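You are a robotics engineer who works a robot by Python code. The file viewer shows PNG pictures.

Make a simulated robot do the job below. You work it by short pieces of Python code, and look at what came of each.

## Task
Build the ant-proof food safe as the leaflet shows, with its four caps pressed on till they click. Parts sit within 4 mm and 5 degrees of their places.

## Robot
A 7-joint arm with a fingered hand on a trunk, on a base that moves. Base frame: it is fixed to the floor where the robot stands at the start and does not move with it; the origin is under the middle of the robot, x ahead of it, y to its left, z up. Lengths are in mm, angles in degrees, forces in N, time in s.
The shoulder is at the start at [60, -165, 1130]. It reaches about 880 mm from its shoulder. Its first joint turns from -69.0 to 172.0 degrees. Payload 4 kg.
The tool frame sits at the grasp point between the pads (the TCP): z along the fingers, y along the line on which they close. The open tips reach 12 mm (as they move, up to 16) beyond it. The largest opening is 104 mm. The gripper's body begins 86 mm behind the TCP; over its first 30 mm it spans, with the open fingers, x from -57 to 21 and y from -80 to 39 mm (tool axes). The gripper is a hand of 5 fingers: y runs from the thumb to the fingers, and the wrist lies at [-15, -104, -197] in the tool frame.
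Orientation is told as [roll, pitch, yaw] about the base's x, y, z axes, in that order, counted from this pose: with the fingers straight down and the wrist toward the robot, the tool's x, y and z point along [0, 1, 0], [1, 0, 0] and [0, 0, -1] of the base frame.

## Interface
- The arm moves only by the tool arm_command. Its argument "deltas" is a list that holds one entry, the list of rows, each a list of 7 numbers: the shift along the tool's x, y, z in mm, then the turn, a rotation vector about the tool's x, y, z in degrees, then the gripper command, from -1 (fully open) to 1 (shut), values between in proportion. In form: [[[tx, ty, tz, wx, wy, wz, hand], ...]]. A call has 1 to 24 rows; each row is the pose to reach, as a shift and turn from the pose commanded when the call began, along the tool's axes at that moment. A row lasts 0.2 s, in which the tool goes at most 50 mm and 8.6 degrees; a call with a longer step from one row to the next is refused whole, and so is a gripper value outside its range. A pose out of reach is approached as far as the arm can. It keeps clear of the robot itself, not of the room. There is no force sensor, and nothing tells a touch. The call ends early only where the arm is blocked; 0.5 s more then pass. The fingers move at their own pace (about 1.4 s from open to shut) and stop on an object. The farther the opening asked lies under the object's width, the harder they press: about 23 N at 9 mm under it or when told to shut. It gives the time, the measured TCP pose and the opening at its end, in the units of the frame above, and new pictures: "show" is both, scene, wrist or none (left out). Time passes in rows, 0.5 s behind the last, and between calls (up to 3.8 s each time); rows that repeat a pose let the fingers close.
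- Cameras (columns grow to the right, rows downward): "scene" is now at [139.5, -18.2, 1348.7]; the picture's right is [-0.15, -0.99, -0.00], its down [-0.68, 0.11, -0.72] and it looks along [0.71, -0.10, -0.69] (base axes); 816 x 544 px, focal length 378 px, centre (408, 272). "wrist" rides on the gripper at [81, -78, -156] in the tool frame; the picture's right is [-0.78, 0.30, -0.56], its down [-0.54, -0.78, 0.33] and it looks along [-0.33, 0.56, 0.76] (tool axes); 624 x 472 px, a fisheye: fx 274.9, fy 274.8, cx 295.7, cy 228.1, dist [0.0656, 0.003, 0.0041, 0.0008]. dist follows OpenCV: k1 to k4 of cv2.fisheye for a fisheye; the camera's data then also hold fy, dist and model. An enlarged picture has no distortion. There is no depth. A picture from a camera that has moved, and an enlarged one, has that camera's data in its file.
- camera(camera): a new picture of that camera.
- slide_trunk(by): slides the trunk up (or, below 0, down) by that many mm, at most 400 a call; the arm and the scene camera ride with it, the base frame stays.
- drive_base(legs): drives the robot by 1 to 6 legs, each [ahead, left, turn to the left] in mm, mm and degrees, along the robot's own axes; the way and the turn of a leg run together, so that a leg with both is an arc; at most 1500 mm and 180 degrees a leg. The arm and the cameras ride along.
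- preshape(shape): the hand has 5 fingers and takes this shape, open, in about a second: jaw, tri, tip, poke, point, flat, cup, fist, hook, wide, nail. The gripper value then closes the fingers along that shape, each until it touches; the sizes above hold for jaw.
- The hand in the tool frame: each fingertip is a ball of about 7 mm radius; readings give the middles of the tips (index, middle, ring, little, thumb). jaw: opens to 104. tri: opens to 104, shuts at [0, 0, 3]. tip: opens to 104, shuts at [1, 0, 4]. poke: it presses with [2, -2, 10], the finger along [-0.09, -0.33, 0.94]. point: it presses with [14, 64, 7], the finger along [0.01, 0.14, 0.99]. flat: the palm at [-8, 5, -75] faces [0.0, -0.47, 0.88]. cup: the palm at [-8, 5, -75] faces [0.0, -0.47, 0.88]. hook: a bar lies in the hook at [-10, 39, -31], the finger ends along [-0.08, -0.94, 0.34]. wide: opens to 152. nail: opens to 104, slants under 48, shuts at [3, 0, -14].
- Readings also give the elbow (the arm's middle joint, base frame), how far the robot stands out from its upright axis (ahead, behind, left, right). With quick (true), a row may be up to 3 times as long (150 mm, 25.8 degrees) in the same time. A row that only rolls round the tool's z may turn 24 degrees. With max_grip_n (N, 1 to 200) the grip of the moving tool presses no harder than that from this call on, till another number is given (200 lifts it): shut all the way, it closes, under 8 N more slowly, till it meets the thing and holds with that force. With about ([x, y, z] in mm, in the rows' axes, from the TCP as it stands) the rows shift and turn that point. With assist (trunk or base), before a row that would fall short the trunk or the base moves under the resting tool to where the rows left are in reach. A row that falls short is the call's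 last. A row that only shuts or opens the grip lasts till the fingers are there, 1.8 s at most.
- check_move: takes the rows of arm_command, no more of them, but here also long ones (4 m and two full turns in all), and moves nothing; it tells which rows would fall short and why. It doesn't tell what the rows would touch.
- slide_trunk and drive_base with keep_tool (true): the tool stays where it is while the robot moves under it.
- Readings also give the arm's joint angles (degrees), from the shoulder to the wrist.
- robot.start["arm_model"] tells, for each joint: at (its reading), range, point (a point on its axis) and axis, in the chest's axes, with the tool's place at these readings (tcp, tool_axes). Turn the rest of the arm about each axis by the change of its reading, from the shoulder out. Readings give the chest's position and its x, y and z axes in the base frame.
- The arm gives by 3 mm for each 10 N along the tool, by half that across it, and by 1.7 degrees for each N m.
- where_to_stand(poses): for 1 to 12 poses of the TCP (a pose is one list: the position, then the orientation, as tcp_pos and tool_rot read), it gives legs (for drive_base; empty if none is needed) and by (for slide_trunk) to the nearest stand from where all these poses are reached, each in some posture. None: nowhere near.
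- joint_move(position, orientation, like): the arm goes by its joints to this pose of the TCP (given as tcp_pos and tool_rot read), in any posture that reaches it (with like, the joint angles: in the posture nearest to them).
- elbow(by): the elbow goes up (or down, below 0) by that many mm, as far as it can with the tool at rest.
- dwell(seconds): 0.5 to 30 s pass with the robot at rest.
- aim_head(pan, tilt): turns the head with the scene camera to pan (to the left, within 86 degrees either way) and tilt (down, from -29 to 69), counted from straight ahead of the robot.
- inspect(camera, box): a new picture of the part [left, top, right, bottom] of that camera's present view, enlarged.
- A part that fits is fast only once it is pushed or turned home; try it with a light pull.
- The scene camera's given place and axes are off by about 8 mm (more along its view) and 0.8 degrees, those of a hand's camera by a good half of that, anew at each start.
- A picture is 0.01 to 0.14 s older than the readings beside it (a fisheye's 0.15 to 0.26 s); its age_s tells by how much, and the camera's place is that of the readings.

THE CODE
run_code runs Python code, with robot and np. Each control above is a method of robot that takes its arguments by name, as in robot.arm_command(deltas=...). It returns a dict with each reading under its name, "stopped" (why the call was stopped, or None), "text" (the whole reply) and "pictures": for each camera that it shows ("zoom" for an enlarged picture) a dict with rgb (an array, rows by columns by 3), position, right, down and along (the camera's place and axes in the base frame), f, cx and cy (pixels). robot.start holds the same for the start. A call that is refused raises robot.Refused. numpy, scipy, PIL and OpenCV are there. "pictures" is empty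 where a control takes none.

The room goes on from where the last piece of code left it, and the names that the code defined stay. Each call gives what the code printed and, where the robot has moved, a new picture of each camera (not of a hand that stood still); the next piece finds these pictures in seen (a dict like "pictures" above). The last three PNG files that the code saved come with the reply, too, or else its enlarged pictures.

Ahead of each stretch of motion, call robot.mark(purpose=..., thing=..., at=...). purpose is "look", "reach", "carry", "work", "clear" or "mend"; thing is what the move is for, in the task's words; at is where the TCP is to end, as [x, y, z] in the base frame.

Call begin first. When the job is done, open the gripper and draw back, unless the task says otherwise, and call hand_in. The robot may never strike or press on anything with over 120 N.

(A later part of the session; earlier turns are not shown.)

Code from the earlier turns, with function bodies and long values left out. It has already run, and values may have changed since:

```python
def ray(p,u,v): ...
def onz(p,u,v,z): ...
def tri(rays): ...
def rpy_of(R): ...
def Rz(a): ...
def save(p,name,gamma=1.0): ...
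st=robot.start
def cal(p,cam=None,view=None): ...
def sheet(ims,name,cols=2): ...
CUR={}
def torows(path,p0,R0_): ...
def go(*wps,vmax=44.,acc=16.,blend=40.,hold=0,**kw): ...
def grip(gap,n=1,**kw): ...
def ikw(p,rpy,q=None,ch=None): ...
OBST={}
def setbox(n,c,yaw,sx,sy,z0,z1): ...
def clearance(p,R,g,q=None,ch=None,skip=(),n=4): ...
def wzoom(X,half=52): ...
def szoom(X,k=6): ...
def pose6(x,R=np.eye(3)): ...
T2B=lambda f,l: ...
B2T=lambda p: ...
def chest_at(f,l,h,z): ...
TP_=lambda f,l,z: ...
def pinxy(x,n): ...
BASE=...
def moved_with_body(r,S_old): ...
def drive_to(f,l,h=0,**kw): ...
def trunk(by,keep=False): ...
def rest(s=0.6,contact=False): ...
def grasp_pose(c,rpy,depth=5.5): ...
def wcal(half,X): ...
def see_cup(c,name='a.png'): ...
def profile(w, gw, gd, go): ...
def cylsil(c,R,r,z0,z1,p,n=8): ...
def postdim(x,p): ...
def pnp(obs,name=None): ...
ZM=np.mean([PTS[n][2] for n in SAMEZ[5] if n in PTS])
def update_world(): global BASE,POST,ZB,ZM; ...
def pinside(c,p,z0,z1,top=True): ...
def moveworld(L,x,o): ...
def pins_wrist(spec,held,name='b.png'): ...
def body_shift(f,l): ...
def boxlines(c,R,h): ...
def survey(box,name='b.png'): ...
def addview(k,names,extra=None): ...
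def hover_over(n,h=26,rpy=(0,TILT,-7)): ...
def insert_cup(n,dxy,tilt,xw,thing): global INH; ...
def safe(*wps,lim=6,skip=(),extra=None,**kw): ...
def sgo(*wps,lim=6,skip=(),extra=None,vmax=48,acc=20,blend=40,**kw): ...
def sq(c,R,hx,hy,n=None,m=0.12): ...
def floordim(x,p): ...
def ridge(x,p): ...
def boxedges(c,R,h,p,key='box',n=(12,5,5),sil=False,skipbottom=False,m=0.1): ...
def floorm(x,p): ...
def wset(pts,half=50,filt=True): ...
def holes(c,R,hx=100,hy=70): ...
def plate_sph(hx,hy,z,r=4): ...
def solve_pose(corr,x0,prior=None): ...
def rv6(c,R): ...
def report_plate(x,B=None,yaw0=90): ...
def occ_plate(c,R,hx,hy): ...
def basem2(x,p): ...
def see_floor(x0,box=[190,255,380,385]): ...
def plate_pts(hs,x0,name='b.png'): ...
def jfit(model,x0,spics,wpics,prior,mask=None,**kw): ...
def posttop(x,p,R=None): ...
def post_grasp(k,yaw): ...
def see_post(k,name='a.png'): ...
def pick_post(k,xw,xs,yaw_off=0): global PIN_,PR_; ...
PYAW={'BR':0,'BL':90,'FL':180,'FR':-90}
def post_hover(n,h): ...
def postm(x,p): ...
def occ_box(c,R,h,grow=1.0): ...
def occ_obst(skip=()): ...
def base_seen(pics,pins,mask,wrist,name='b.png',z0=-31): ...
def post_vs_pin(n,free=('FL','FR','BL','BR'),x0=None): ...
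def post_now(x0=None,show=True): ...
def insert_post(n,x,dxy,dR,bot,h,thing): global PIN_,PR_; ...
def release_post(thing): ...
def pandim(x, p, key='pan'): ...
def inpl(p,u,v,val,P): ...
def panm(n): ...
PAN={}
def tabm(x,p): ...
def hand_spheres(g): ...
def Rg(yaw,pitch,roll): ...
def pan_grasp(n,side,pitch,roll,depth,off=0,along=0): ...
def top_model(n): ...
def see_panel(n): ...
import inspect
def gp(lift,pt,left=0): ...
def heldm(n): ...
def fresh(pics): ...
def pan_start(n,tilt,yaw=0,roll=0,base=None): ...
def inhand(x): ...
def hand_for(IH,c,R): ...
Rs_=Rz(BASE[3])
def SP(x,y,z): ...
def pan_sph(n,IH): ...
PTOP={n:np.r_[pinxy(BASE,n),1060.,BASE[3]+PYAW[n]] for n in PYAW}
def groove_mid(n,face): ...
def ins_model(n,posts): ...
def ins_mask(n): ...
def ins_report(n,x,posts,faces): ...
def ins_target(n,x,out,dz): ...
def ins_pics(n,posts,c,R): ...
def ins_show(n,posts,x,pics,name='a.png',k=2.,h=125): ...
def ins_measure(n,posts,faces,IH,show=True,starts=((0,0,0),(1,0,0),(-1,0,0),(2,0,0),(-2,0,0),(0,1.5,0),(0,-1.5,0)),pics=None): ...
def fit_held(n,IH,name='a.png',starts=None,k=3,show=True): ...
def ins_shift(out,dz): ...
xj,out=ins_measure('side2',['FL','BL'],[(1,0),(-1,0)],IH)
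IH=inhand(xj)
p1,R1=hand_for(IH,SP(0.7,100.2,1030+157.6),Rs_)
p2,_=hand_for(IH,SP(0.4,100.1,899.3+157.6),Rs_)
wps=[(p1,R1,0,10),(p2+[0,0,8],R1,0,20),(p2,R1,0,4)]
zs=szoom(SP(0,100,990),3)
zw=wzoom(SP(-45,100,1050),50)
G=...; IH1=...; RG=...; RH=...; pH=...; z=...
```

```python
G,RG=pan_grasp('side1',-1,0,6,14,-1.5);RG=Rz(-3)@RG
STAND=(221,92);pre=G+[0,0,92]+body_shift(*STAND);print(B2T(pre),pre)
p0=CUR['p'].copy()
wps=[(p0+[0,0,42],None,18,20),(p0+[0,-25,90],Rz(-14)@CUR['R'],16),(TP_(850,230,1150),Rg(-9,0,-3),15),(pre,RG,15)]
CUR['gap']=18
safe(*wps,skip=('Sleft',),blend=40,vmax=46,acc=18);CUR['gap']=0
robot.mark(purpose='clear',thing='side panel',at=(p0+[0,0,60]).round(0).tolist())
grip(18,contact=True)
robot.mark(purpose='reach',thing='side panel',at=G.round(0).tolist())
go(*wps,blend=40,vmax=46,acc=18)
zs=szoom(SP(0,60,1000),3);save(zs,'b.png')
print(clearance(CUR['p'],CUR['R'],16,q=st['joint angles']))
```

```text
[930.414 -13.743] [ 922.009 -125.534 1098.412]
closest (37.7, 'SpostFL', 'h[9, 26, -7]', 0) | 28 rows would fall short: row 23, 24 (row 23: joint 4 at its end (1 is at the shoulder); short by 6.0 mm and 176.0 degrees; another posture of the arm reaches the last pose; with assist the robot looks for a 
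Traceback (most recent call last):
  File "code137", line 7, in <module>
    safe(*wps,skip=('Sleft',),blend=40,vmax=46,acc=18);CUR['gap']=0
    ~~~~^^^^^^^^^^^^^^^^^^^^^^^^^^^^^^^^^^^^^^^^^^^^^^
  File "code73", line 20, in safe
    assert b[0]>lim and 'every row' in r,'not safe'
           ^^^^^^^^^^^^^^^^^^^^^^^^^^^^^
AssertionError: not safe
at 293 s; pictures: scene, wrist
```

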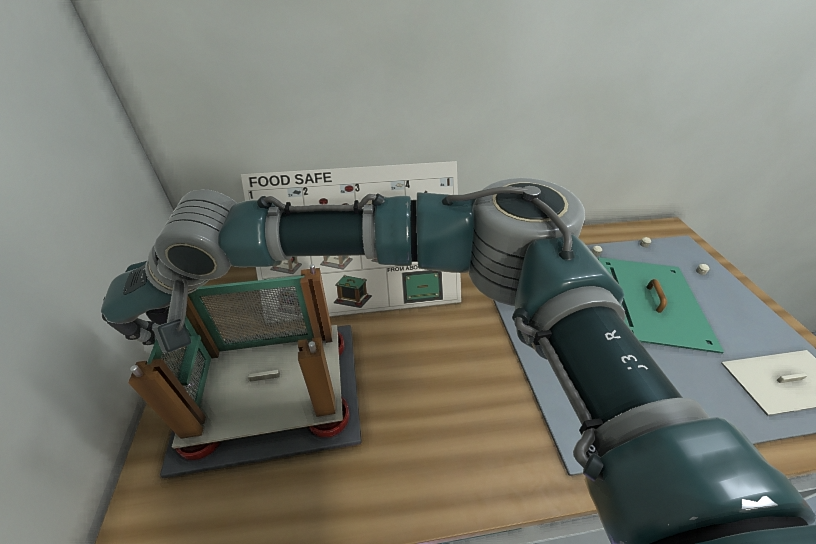

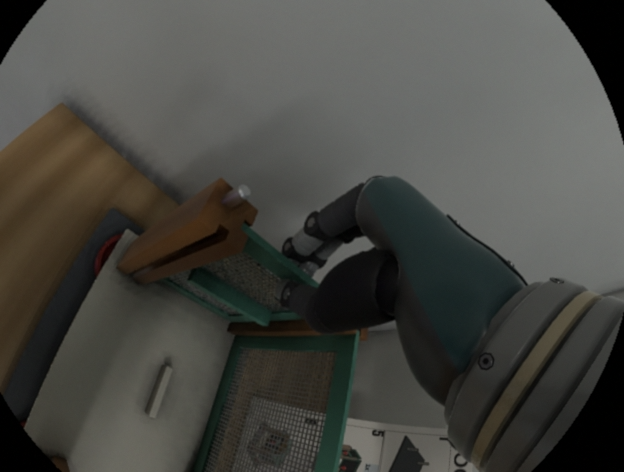

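```python
_torows=torows
def torows(path,p0,R0_):
    rows=_torows(path,p0,R0_);prev=np.zeros(3)
    for r in rows:
        v=np.array(r[3:6]);n=np.linalg.norm(v)
        if n>90:
            w=v*(1-360/n)
            if np.linalg.norm(w-prev)<np.linalg.norm(v-prev):v=w;r[3:6]=[float(a) for a in v]
        prev=v
    return rows
CUR['gap']=18
try:safe(*wps,skip=('Sleft',),blend=40,vmax=46,acc=18)
finally:CUR['gap']=0
```

```text
closest (37.7, 'SpostFL', 'h[9, 26, -7]', 0) | 28 rows every row is in reach
at 293 s; pictures: scene, wrist
```

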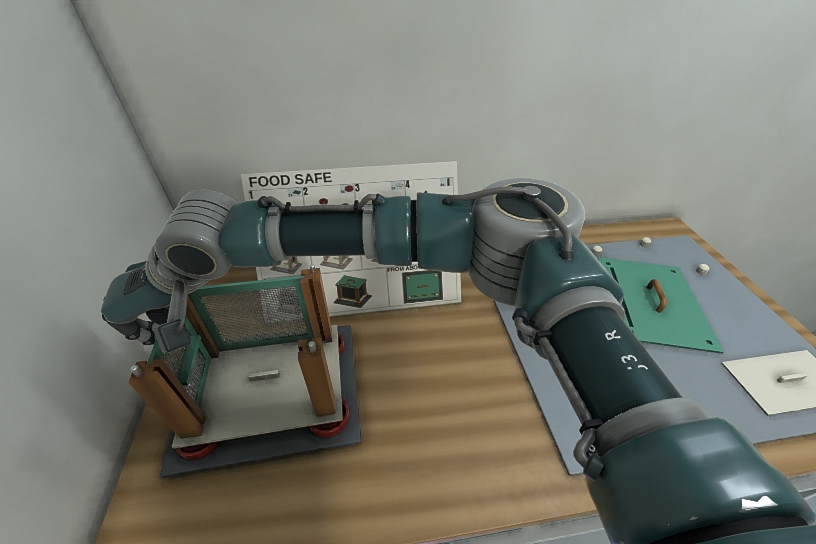

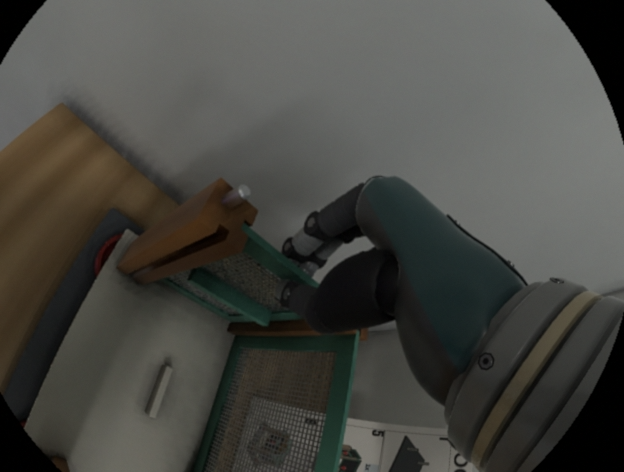

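```python
robot.mark(purpose='clear',thing='side panel',at=(p0+[0,0,60]).round(0).tolist())
grip(18,contact=True)
robot.mark(purpose='reach',thing='side panel',at=G.round(0).tolist())
go(*wps,blend=40,vmax=46,acc=18)
zs=szoom(SP(0,60,1000),3);save(zs,'b.png')
print(clearance(CUR['p'],CUR['R'],16,q=st['joint angles']))
print(clearance(G+[0,0,92],RG,16,q=st['joint angles'],ch=chest_at(*STAND,0,st['chest position'][2])))
```

```text
rows 1 t 294.7 at [ 785.9  428.5 1045.2] [-13.3  -5.3  82.4] dev [-0.4 -0.7 -0. ] [-0.19  0.08 -0.1 ] gap 17.2 q [ 89   4 -93  84  83 -43 -10]
rows 28 t 302.0 at [ 922.  -126.  1100.4] [   5.8    1.5 -100. ] dev [-0.  -0.5  2. ] [ 0.04  0.13 -0.15] gap 15.3 q [  97   23  -99   48   65 -101  116]
[(82.4, 'leaflet', 'h[0, -15, 3]'), (85.8, 'tab', 'h[-9, 31, -7]'), (100.8, 'door', 'h[-9, 31, -7]'), (116.3, 'wallB', 'h[84, -84, -164]')]
[(50.2, 'tab', 'h[0, -15, 3]'), (68.6, 'door', 'h[0, -15, 3]'), (69.9, 'side1', 'h[-9, 14, 4]'), (115.6, 'wallB', 'h[84, -84, -164]')]
at 302 s; pictures: scene, wrist, b.png
```

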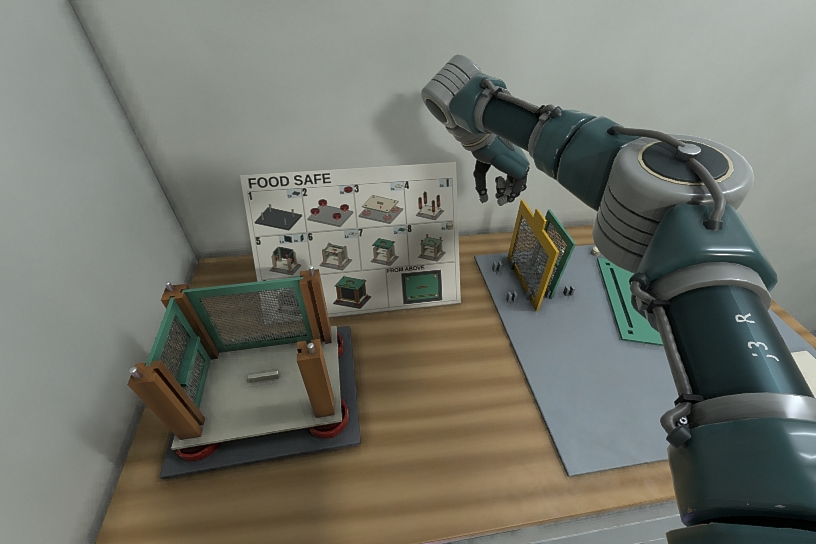

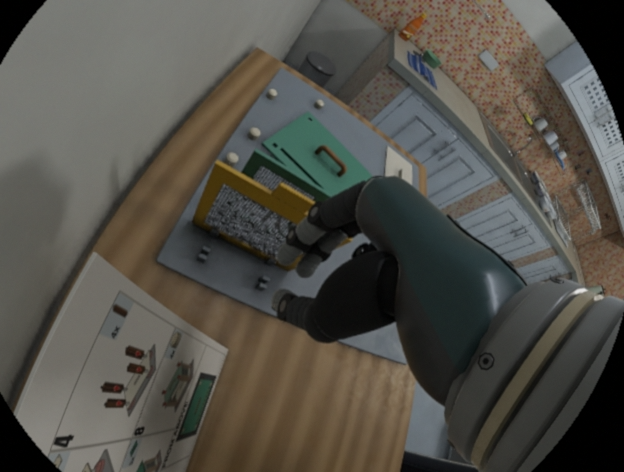

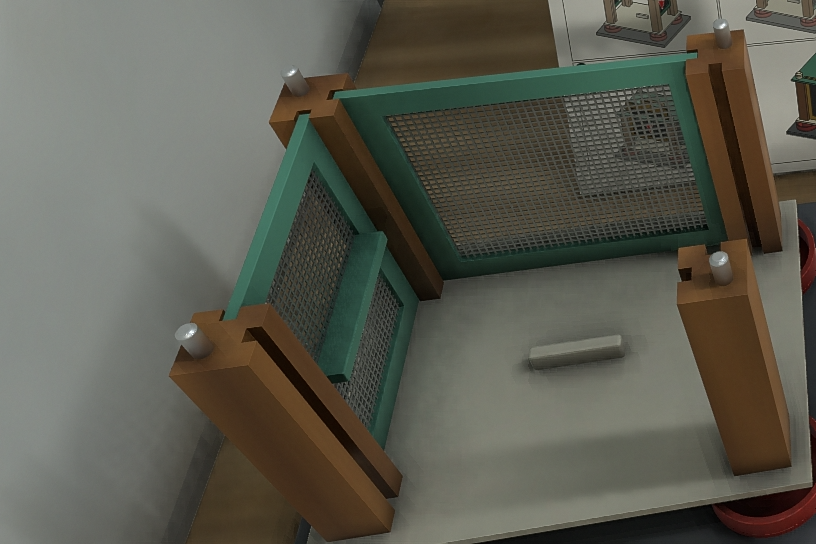

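```python
drive_to(*STAND)
print((G-CUR['p']).round(1))
sgo((G+[0,0,60],RG,15),(G+[0,0,32],RG,14),vmax=20,acc=10,hold=3,skip=('side1',),lim=2,blend=10)
xw,xs=see_panel('side1')
```

```text
t 304.1 base [220.7  94.5] -0.2 tcp [ 903.7 -290.3 1100.3] [ 932.  -179.5] [   5.91    1.57 -100.18] gap 15.3 None
[  0.1   2.8 -93.9]
closest (12.3, 'tab', 'h[0, -30, -19]', 4) | 5 rows every row is in reach
rows 8 t 305.8 at [ 903.7 -287.3 1038.3] [   5.9    1.5 -100. ] dev [-0.1  0.4 -0.3] [-0.08  0.09 -0.23] gap 13.8 q [ 92  23 -99  48  62 -97 119]
[np.float64(3.41), np.float64(3.41), np.float64(3.41), np.float64(3.41), np.float64(2.26)]
fit [ 905.31 -287.   1018.79    1.4    -0.     -6.89] sd [0.12 0.43 1.16 0.24 0.07 0.12] n [31, 103, 35] med 0.24 in 0.92
fit [ 904.38 -286.46 1017.32    1.57   -0.02   -6.86] sd [0.61 0.33 0.45 0.21 0.1  0.16] n [116] med 0.23 in 0.99
known [ 904.26 -286.32 1017.27    1.52   -0.01   -6.88]
at 306 s; pictures: scene, wrist, a.png
```

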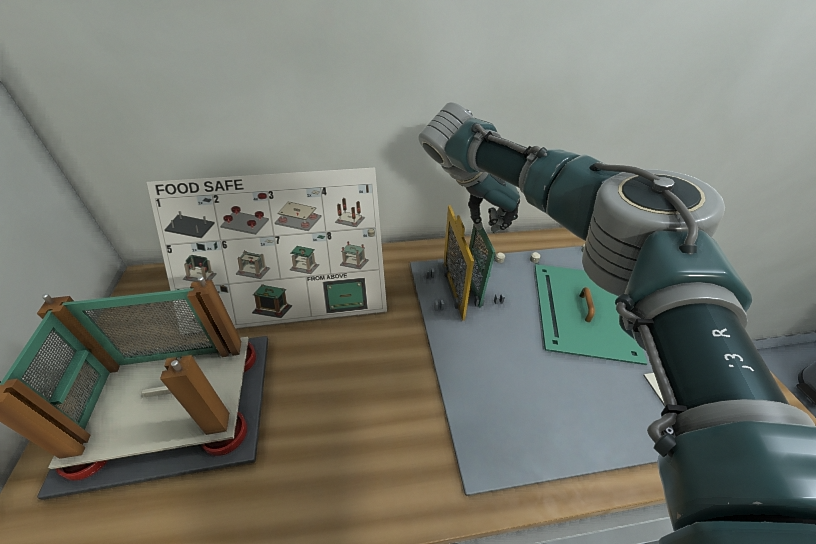

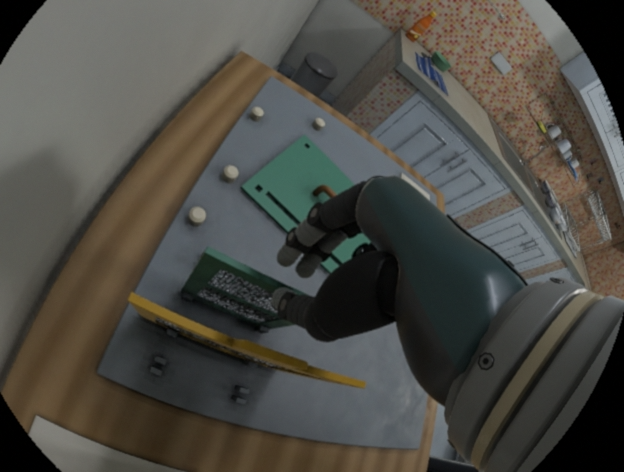

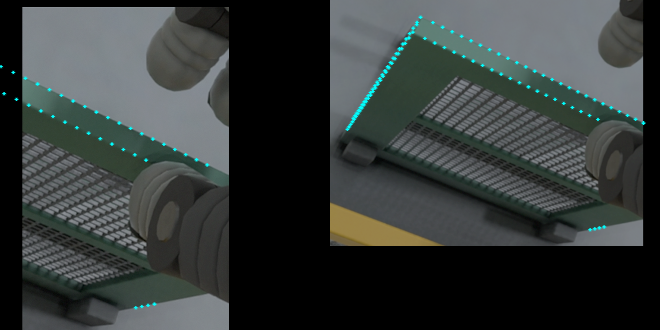

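```python
Wc=cal(CUR['W'],'wrist')
CAPS0=[onz(Wc,uv,ZM+14) for uv in((197,215),(230,173),(257,113),(319,123))];print([B2T(c).round(0) for c in CAPS0])
WCAP1=[wcal(24,c) for c in CAPS0]
SCAP1=[szoom(c,6) for c in CAPS0[:2]]
G=G+[0.3,-0.4,0]
go((G,RG,14),vmax=14,acc=8,hold=1)
grip(0,max_grip_n=15,contact=True)
z=wzoom(G,60);zs=szoom(G-[0,0,40],4)
sheet([z['rgb'],zs['rgb']],'a.png');sheet([w['rgb'] for w in WCAP1],'b.png')
```

```text
Traceback (most recent call last):
  File "code141", line 3, in <module>
    CAPS0=[onz(Wc,uv,ZM+14) for uv in((197,215),(230,173),(257,113),(319,123))];print([B2T(c).round(0) for c in CAPS0])
           ~~~^^^^^^^^^^^^^
TypeError: onz() missing 1 required positional argument: 'z'
at 306 s; pictures: none, as the robot has not moved
```

```python
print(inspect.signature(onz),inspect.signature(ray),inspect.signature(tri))
CAPS0=[onz(Wc,*uv,ZM+14) for uv in((197,215),(230,173),(257,113),(319,123))];print([B2T(c).round(0) for c in CAPS0])
WCAP1=[wcal(24,c) for c in CAPS0]
SCAP1=[szoom(c,6) for c in CAPS0[:2]]
G=G+[0.3,-0.4,0]
go((G,RG,14),vmax=14,acc=8,hold=1)
grip(0,max_grip_n=15,contact=True)
z=wzoom(G,60);zs=szoom(G-[0,0,40],4)
sheet([z['rgb'],zs['rgb']],'a.png');sheet([w['rgb'] for w in WCAP1],'b.png')
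```

```text
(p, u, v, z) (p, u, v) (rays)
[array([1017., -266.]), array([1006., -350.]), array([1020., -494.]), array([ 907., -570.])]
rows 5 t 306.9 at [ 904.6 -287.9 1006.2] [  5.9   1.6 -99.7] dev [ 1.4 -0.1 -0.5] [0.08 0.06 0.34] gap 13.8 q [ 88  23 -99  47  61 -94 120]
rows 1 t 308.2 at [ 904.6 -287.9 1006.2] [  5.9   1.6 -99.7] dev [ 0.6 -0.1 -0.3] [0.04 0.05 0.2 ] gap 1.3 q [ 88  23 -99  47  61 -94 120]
at 308 s; pictures: scene, wrist, a.png, b.png
```

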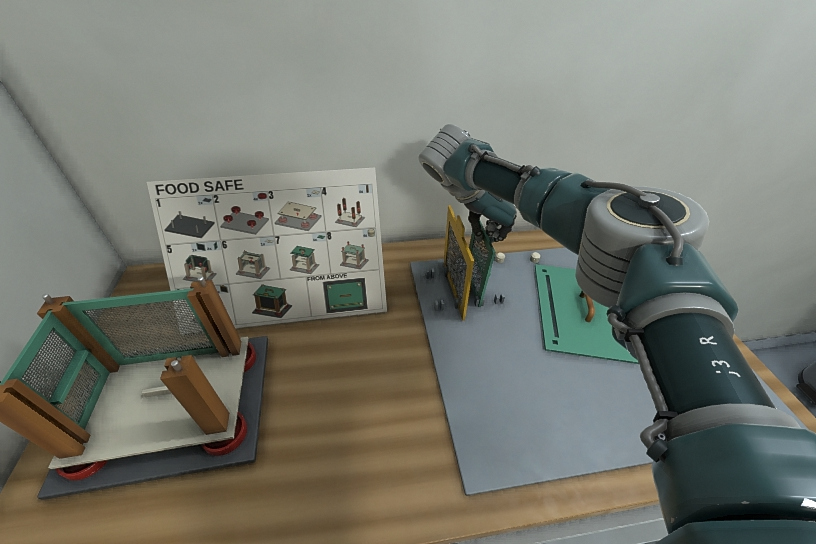

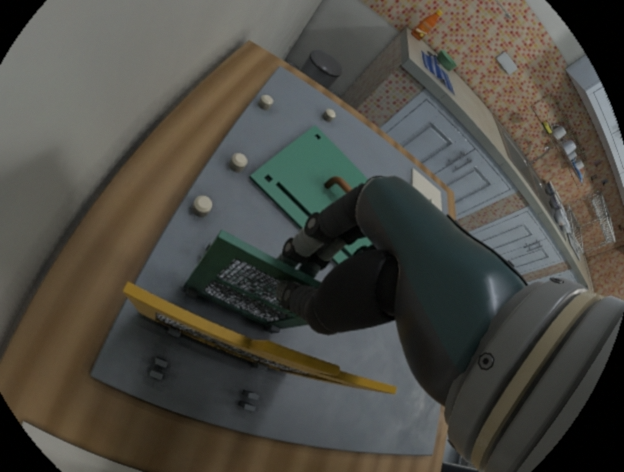

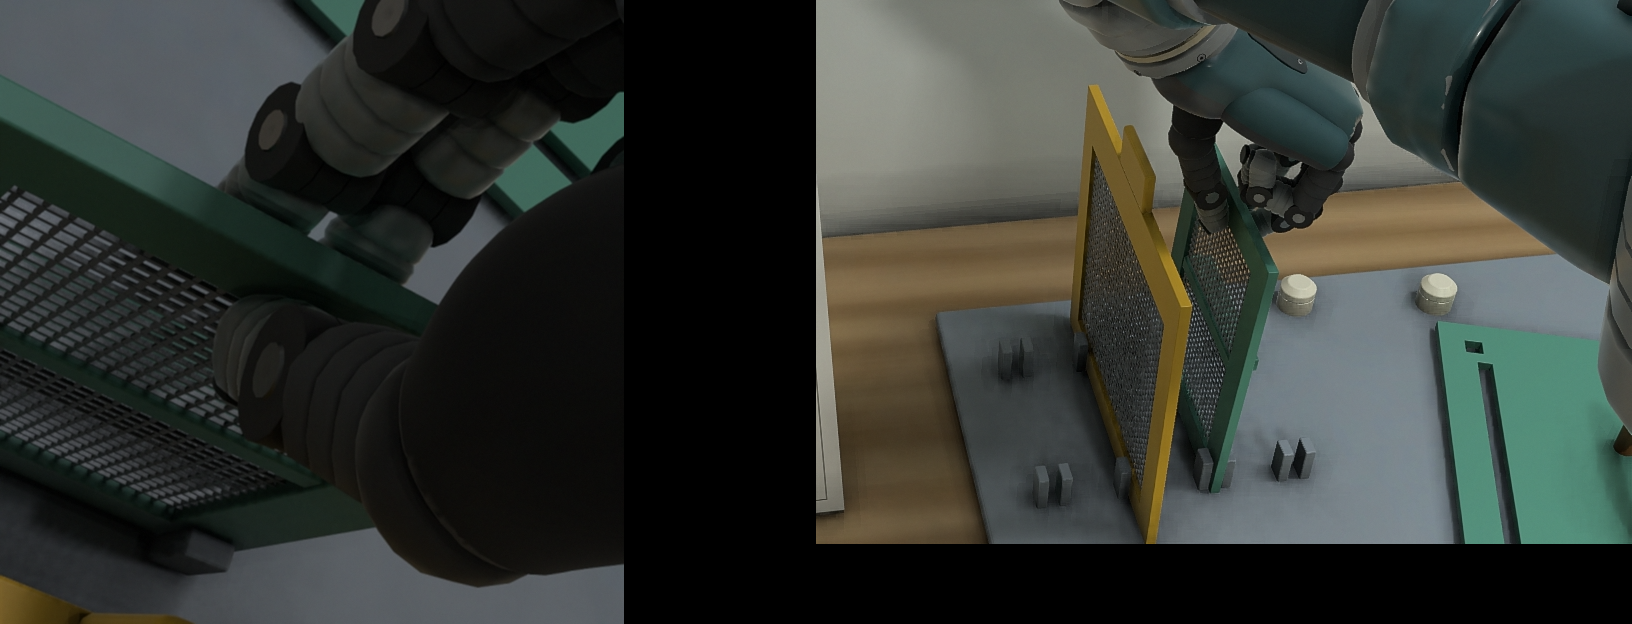

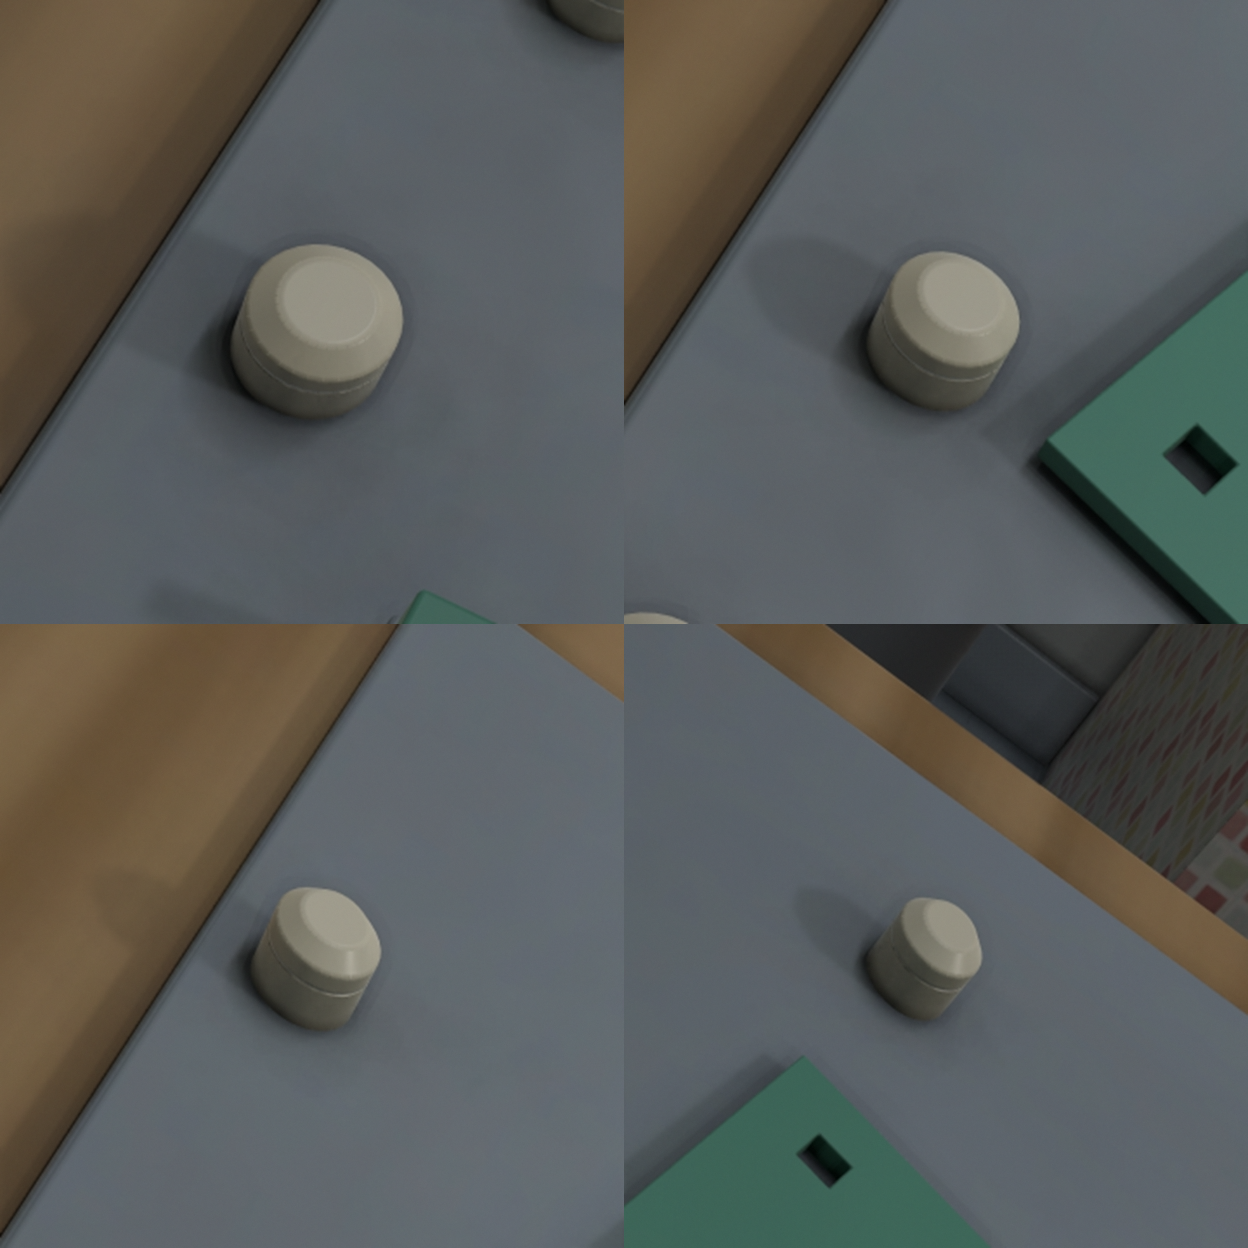

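```python
IH=inhand(PAN['side1']+[0.5,-1.0,0,0,0,0]);print(IH[0])
OBST.pop('side1',None)
pH,RH=hand_for(IH,SP(0,-100,1092+157.6),Rz(180)@Rs_);print(B2T(pH),rpy_of(RH))
p0=CUR['p'].copy();up=pose6(PAN['side1'])[1][:,2];Rn=Rz(-181)@RH
wps=[(p0+up*28,None,0,10),(p0+up*80+np.r_[T2B(-20,-8),0],None,0,40),(np.r_[T2B(810,-185),1215],Rz(22)@Rn,0),(TP_(745,40,1250),Rz(100)@Rn,0),(pH+[0,0,6],RH,0)]
robot.mark(purpose='carry',thing='side panel',at=pH.round(0).tolist())
sgo(*wps,extra=pan_sph('side1',IH),vmax=42,acc=10,blend=50,lim=2,hold=3)
xb=fit_held('side1',IH)
```

```text
[  1.148  -0.904 -10.966]
[735.725 321.019] [ 6.037  0.041 81.659]
closest (6.3, 'tab', 'h[0, -36, -41]', 0) | 33 rows every row is in reach
rows 36 t 317.3 at [ 766.8  230.4 1243.2] [ 5.9  0.1 81.7] dev [-2.2  0.2 -1.4] [-0.13 -0.16  0.01] gap 0.9 q [101  -1 -73  61 111 -78 -21]
[3.23, 3.13, 2.85, 2.76, 2.67, 2.54, 2.53, 2.47, 2.42, 2.38, 2.34, 2.28, 2.28, 2.27, 2.17, 1.9, 1.85, 1.85]
fit [ 766.81  229.56 1255.86    4.93    2.54  173.54] sd [0.07 0.1  0.18 0.08 0.05 0.06] n [158, 24, 43, 107, 117] med 0.5 in 0.87
in hand [  1.1  -0.9 -12.6] change [-0.   0.  -1.7] [ 1.71 -3.34 -0.87]
at 317 s; pictures: scene, wrist, a.png
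```

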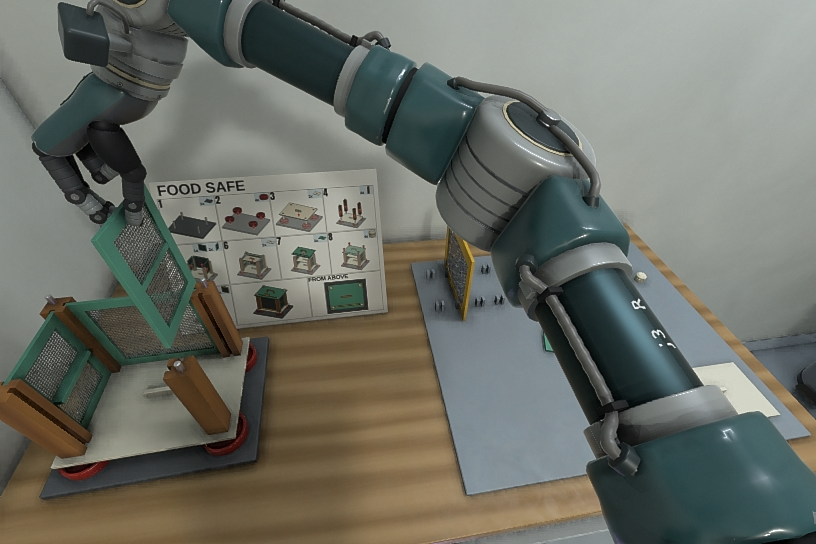

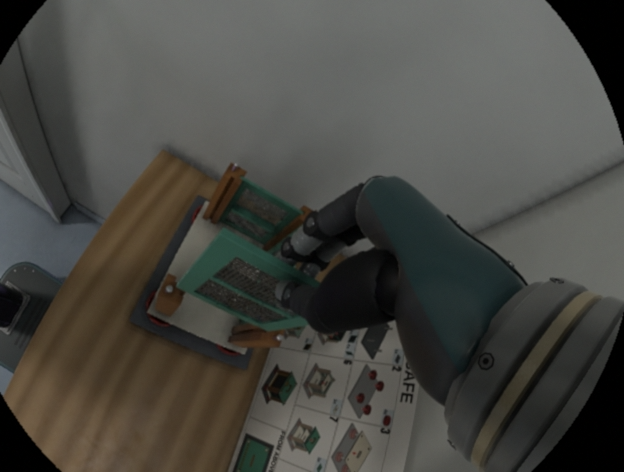

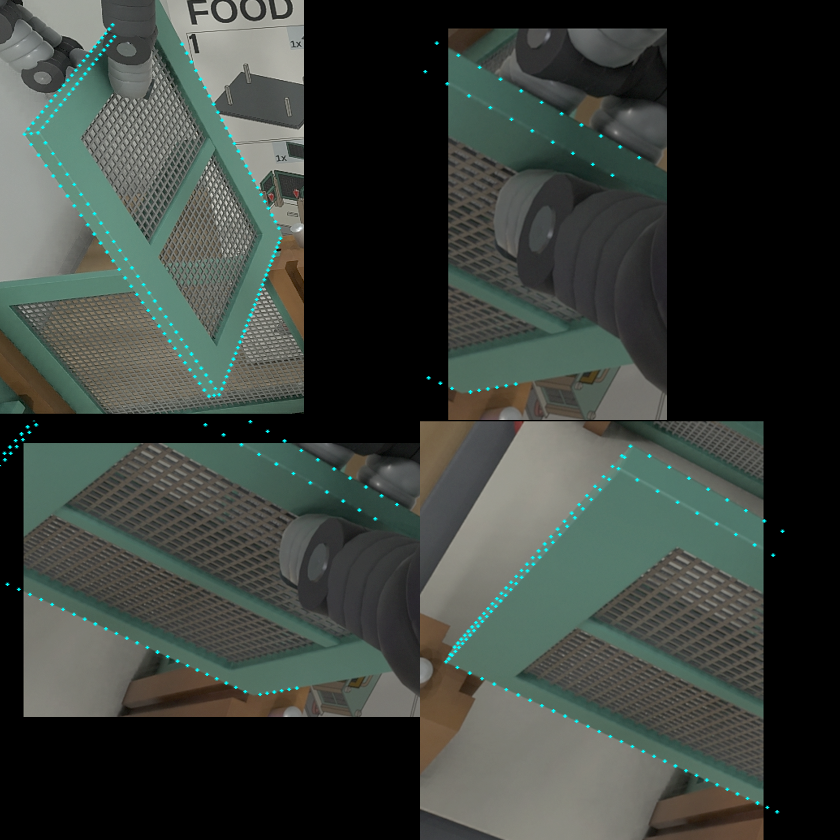

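```python
IH=inhand(xb)
p,R=hand_for(IH,SP(0,-100,1060+9+157.6),Rz(180)@Rs_);print(p-CUR['p'],rpy_of(R))
sgo((p+[0,0,16],R,0),(p,R,0),vmax=12,acc=6,blend=6,hold=4,extra=pan_sph('side1',IH),lim=2)
for q in('BR','FR'):PTOP[q]=np.r_[pinxy(BASE,q),1060.,BASE[3]+PYAW[q]]
xj,out=ins_measure('side1',['FR','BR'],[(1,0),(-1,0)],IH)
```

```text
[  2.778   0.1   -29.211] [ 2.775 -1.809 82.578]
closest (5.1, 'SpostBR', 'held', 4) | 5 rows every row is in reach
rows 9 t 319.1 at [ 770.1  230.4 1214.4] [ 2.9 -1.9 82.6] dev [ 1.  -0.2  0.7] [ 0.14  0.12 -0.  ] gap 0.1 q [ 98   1 -75  67 109 -72 -22]
[2.87, 2.56, 2.54, 2.49, 2.47, 2.47, 2.45]
fit [ 769.82  230.34 1226.61   -1.01    3.61  174.57  699.78  236.35 1060.3   -95.36  839.62  222.97 1060.09   -5.77   -1.46   -1.17    0.67] sd [0.23 0.16 0.24 0.08 0.07 0.05 0.2  0.13 0.24 0.19 0.3  0.13 0.26 0.8  0.2  0.13 0.35] n [243, 128, 89, 127, 39, 169] med 0.45 in 0.92
in hand [  0.9   0.3 -12.2] change [-0.2  1.2  0.4] [2.41 0.86 0.12]
FR post dev [0.56 0.36 0.3 ] yaw 0.1 | groove - corner (safe axes) [-2.84  5.83 -8.05]
BR post dev [1.04 0.47 0.09] yaw -0.3 | groove - corner (safe axes) [-1.55  5.67 -9.87]
panel tilt (safe axes) [-2.33 -0.78  0.12] wrist shift [-1.46 -1.17  0.67]
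at 319 s; pictures: scene, wrist, a.png
```

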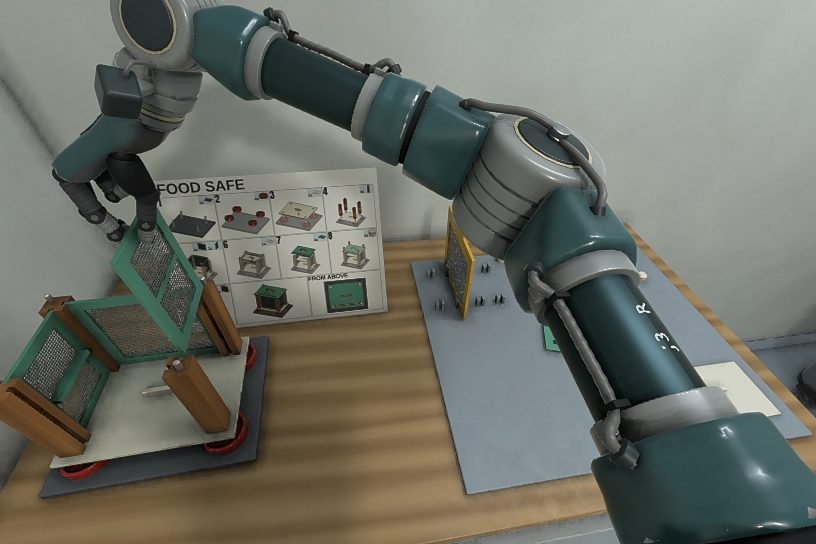

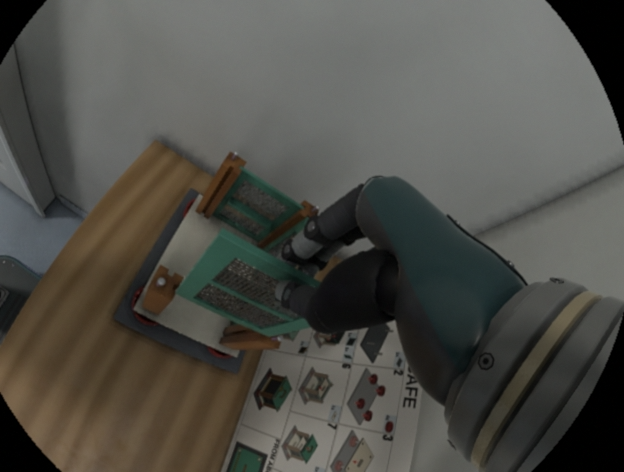

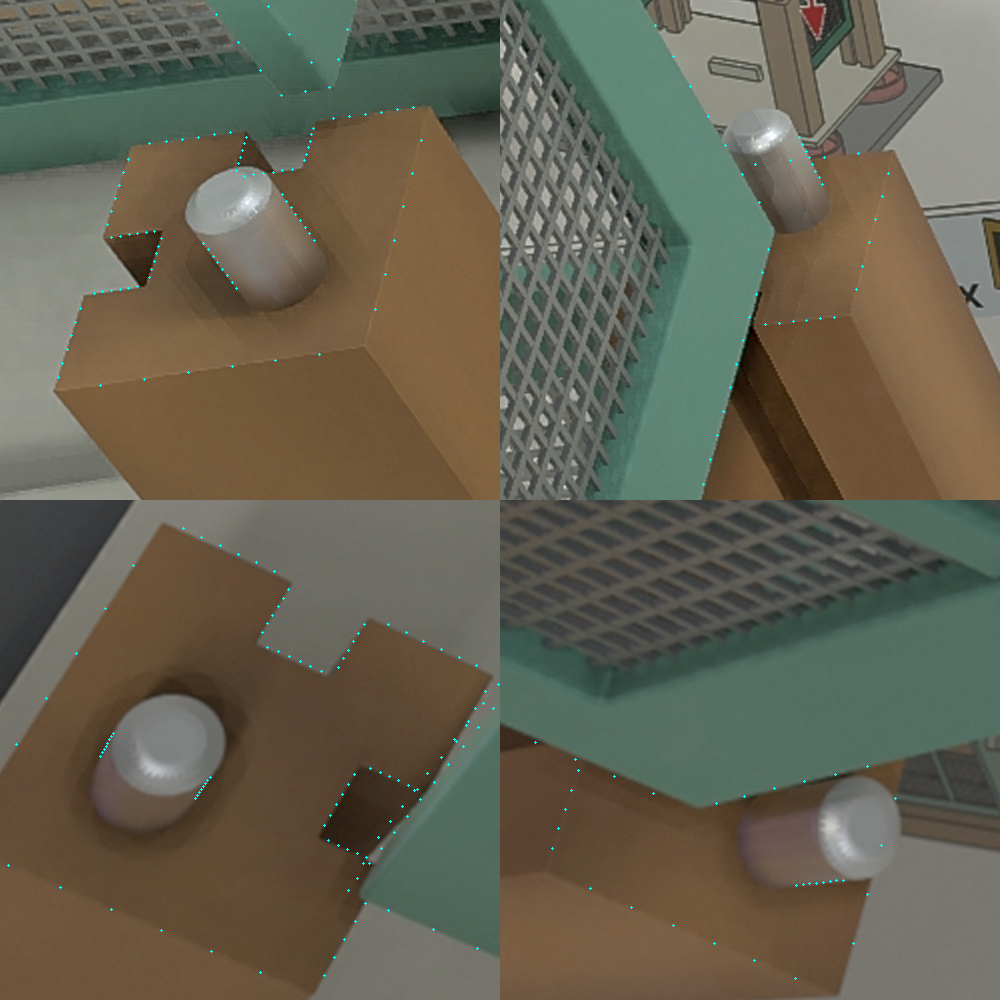

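```python
IH=inhand(xj)
for i,q in enumerate(['FR','BR']):PTOP[q]=xj[6+4*i:10+4*i].copy();PTOP[q][2]=1060
p,R=ins_target('side1',xj,out,4.5);print(p-CUR['p'],rpy_of(R))
go((p,R,0),vmax=5,acc=4,hold=3)
xj,out=ins_measure('side1',['FR','BR'],[(1,0),(-1,0)],IH)
```

```text
[-0.226 -0.135 -4.305] [ 3.716 -4.186 82.466]
rows 5 t 320.2 at [ 770.   230.5 1210.4] [ 3.7 -4.  82.5] dev [0.3 0.5 0.9] [-0.34  0.04  0.1 ] gap 0.1 q [ 97   2 -75  68 109 -71 -23]
[3.01, 3.01, 3.01, 3.01, 3.0, 2.66, 2.54]
fit [ 770.37  230.7  1221.52    0.09    0.85  174.65  699.8   236.32 1060.32  -95.33  839.71  222.9  1060.     -5.17   -0.84   -0.95    0.46] sd [0.23 0.16 0.24 0.07 0.07 0.05 0.2  0.12 0.24 0.19 0.28 0.12 0.25 0.49 0.2  0.12 0.32] n [266, 131, 101, 136, 55, 188] med 0.42 in 0.91
in hand [  0.4   1.1 -11.1] change [-0.5  0.8  1.2] [ 0.4  -0.03  0.06]
FR post dev [0.57 0.33 0.32] yaw 0.2 | groove - corner (safe axes) [-1.1   0.55 -3.64]
BR post dev [ 1.12  0.41 -0.  ] yaw 0.3 | groove - corner (safe axes) [ 0.25  0.21 -3.9 ]
panel tilt (safe axes) [-0.56  0.03  0.16] wrist shift [-0.84 -0.95  0.46]
at 320 s; pictures: scene, wrist, a.png
```

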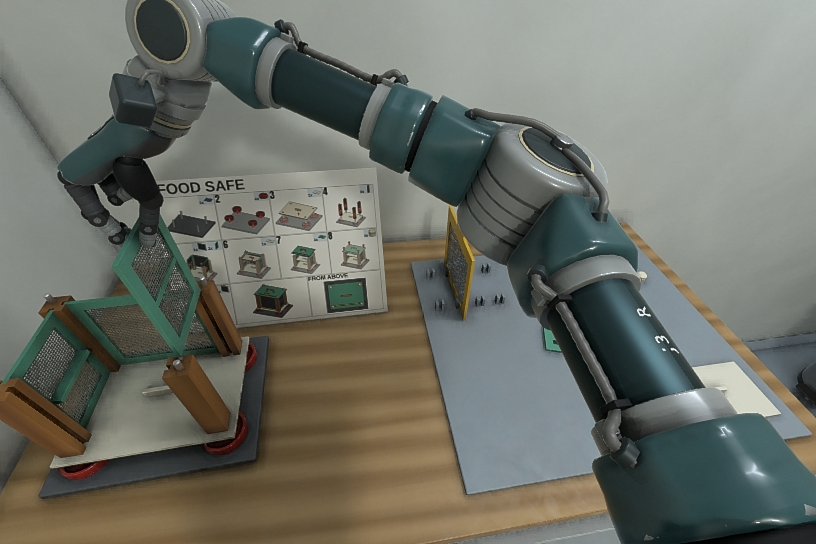

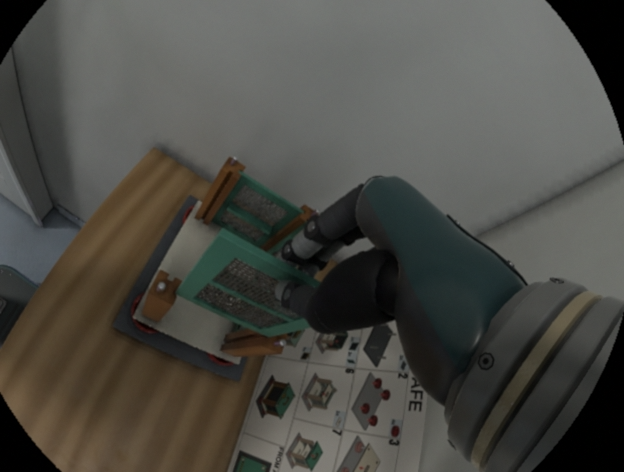

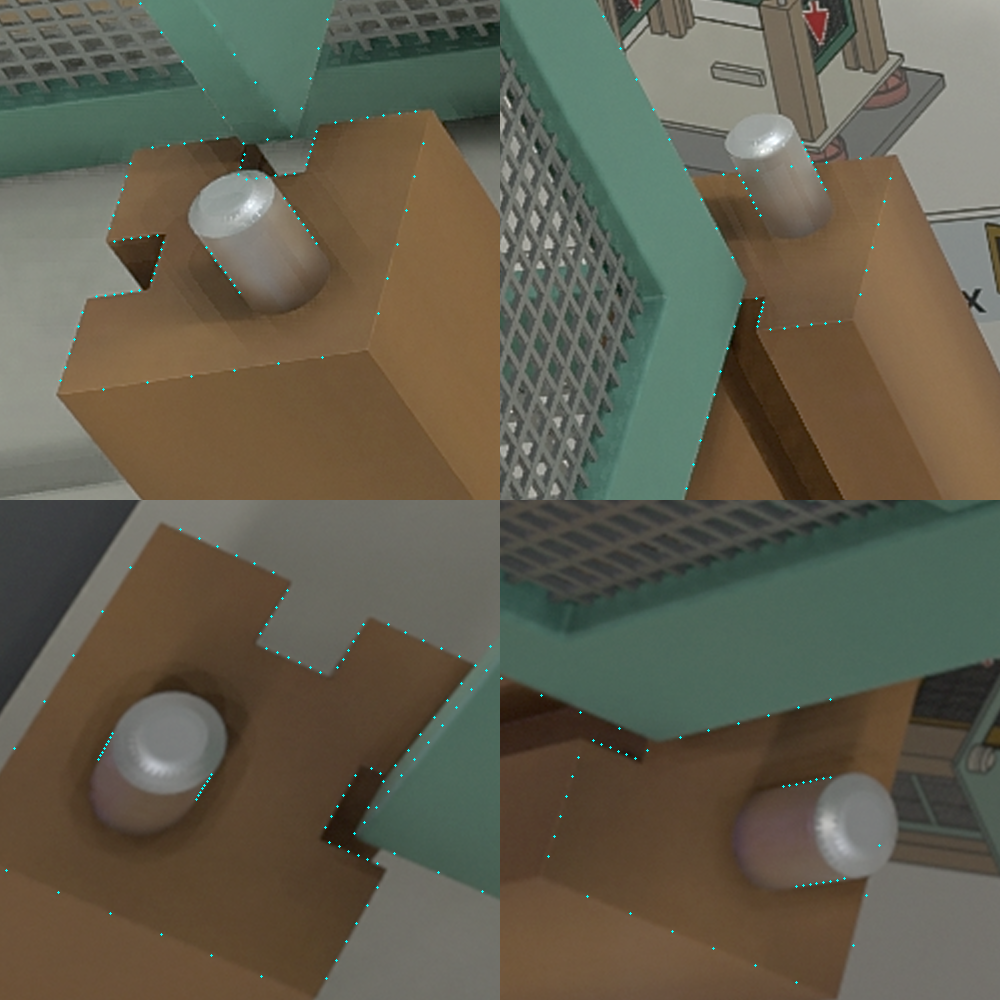

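```python
IH=inhand(xj)
p,R=ins_shift(out,2.5);print(p-CUR['p'])
robot.mark(purpose='carry',thing='side panel',at=(p-[0,0,163]).round(0).tolist())
go((p,R,0),(p-[0,0,11.5],R,0),vmax=2.5,acc=3,blend=0.5,hold=2,contact=True)
xj,out=ins_measure('side1',['FR','BR'],[(1,0),(-1,0)],IH)
```

```text
[-0.387  0.417 -1.269]
rows 8 t 321.9 at [ 769.6  230.9 1197.6] [ 3.7 -4.  82.3] dev [ 0.2 -0.1  0.3] [-0.16 -0.03  0.15] gap 0.1 q [ 96   3 -75  69 108 -70 -22]
[3.08, 3.08, 3.08, 3.08, 3.08, 2.8, 2.66]
fit [ 770.78  230.91 1208.18    0.16    1.01  174.51  700.04  236.63 1059.99  -95.32  839.47  222.84 1060.14   -4.99   -1.66   -0.49    1.07] sd [0.22 0.15 0.23 0.07 0.06 0.05 0.2  0.12 0.24 0.18 0.27 0.11 0.25 0.46 0.19 0.13 0.33] n [269, 129, 110, 128, 43, 185] med 0.27 in 0.92
in hand [ -0.5   0.9 -10.6] change [-0.9 -0.1  0.5] [ 0.11 -0.04  0.03]
FR post dev [ 0.79  0.66 -0.01] yaw 0.2 | groove - corner (safe axes) [-1.16  0.8   9.32]
BR post dev [0.89 0.32 0.14] yaw 0.5 | groove - corner (safe axes) [-0.25  0.28  9.63]
panel tilt (safe axes) [-0.67  0.07  0.02] wrist shift [-1.66 -0.49  1.07]
at 322 s; pictures: scene, wrist, a.png
```

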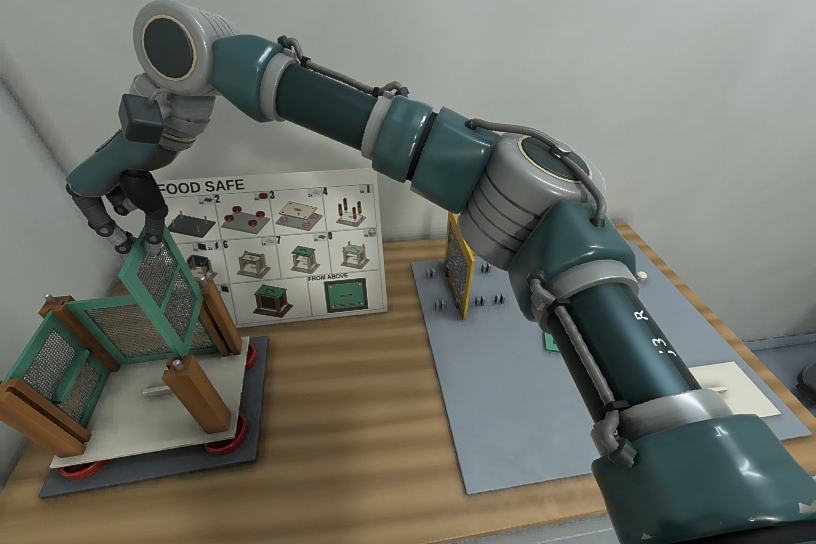

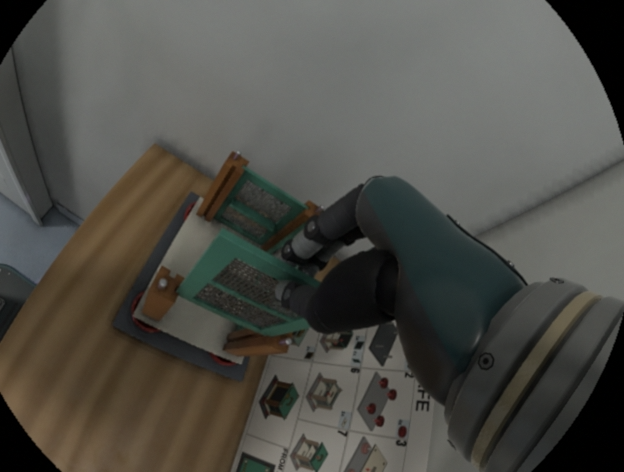

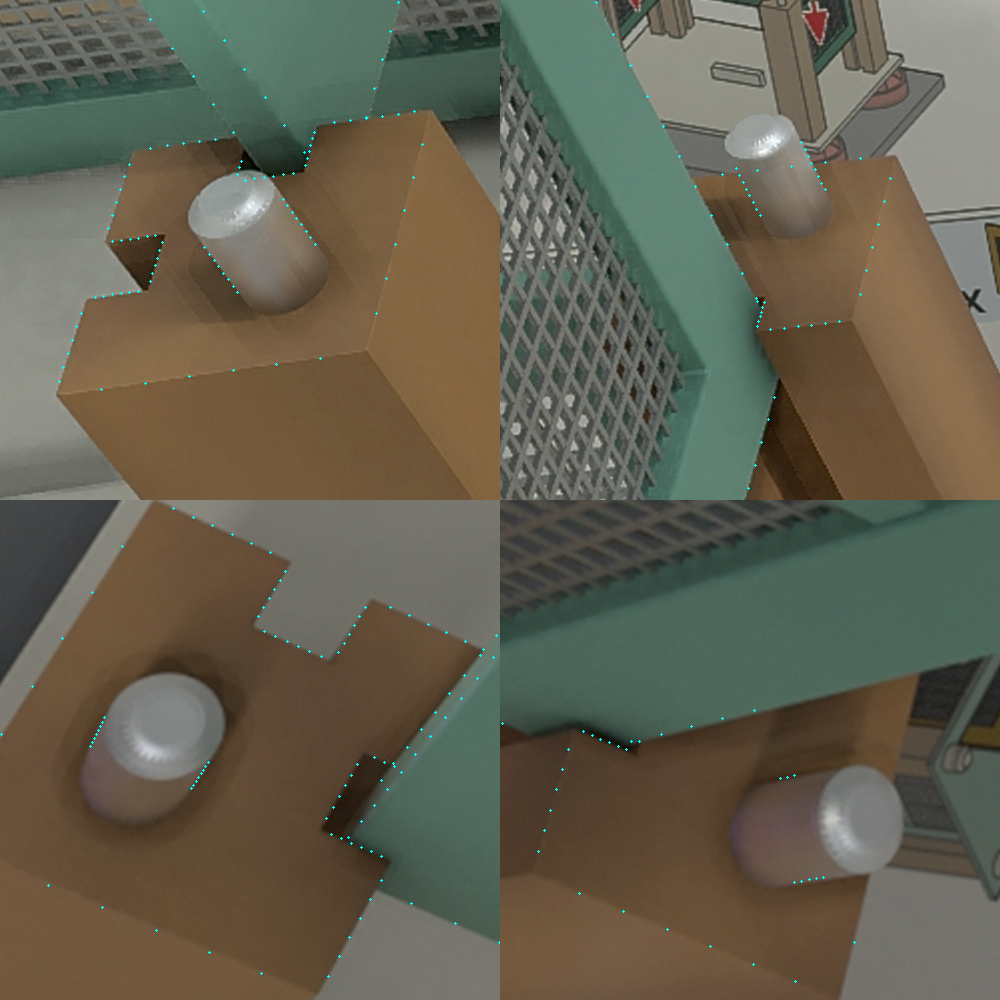

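```python
IH=inhand(xj);Rt=Rz(180)@Rs_
p1,R1=hand_for(IH,SP(0.7,-99.7,1030+157.6),Rt);p2,_=hand_for(IH,SP(0.5,-99.8,899.8+157.6),Rt)
wps=[(p1,R1,0,10),(p2+[0,0,8],R1,0,20),(p2,R1,0,4)]
print(p1-CUR['p'],clearance(p2,R1,18))
sgo(*wps,blend=4,acc=8,hold=2,contact=True)
zs=szoom(SP(0,-60,990),3);zw=wzoom(SP(-45,-100,1050),50);sheet([zs['rgb'],zw['rgb']],'a.png')
```

```text
[ -1.16   -1.234 -20.584] [(17.8, 'SpostBR', 'h[-40, 17, -38]'), (23.1, 'SpinBR', 'h[-40, 0, -45]'), (26.9, 'Sback', 'h[-40, 17, -38]'), (38.7, 'SpostFR', 'h[9, 15, 4]')]
closest (17.8, 'SpostBR', 'h[-40, 17, -38]', 12) | 13 rows every row is in reach
rows 15 t 325.0 at [ 768.2  229.6 1046.9] [ 3.7 -4.7 82.3] dev [ 0.3  1.  -0.3] [ 0.28 -0.06  0.15] gap 0.4 q [ 82   6 -83  75 101 -57 -26]
at 325 s; pictures: scene, wrist, a.png
```

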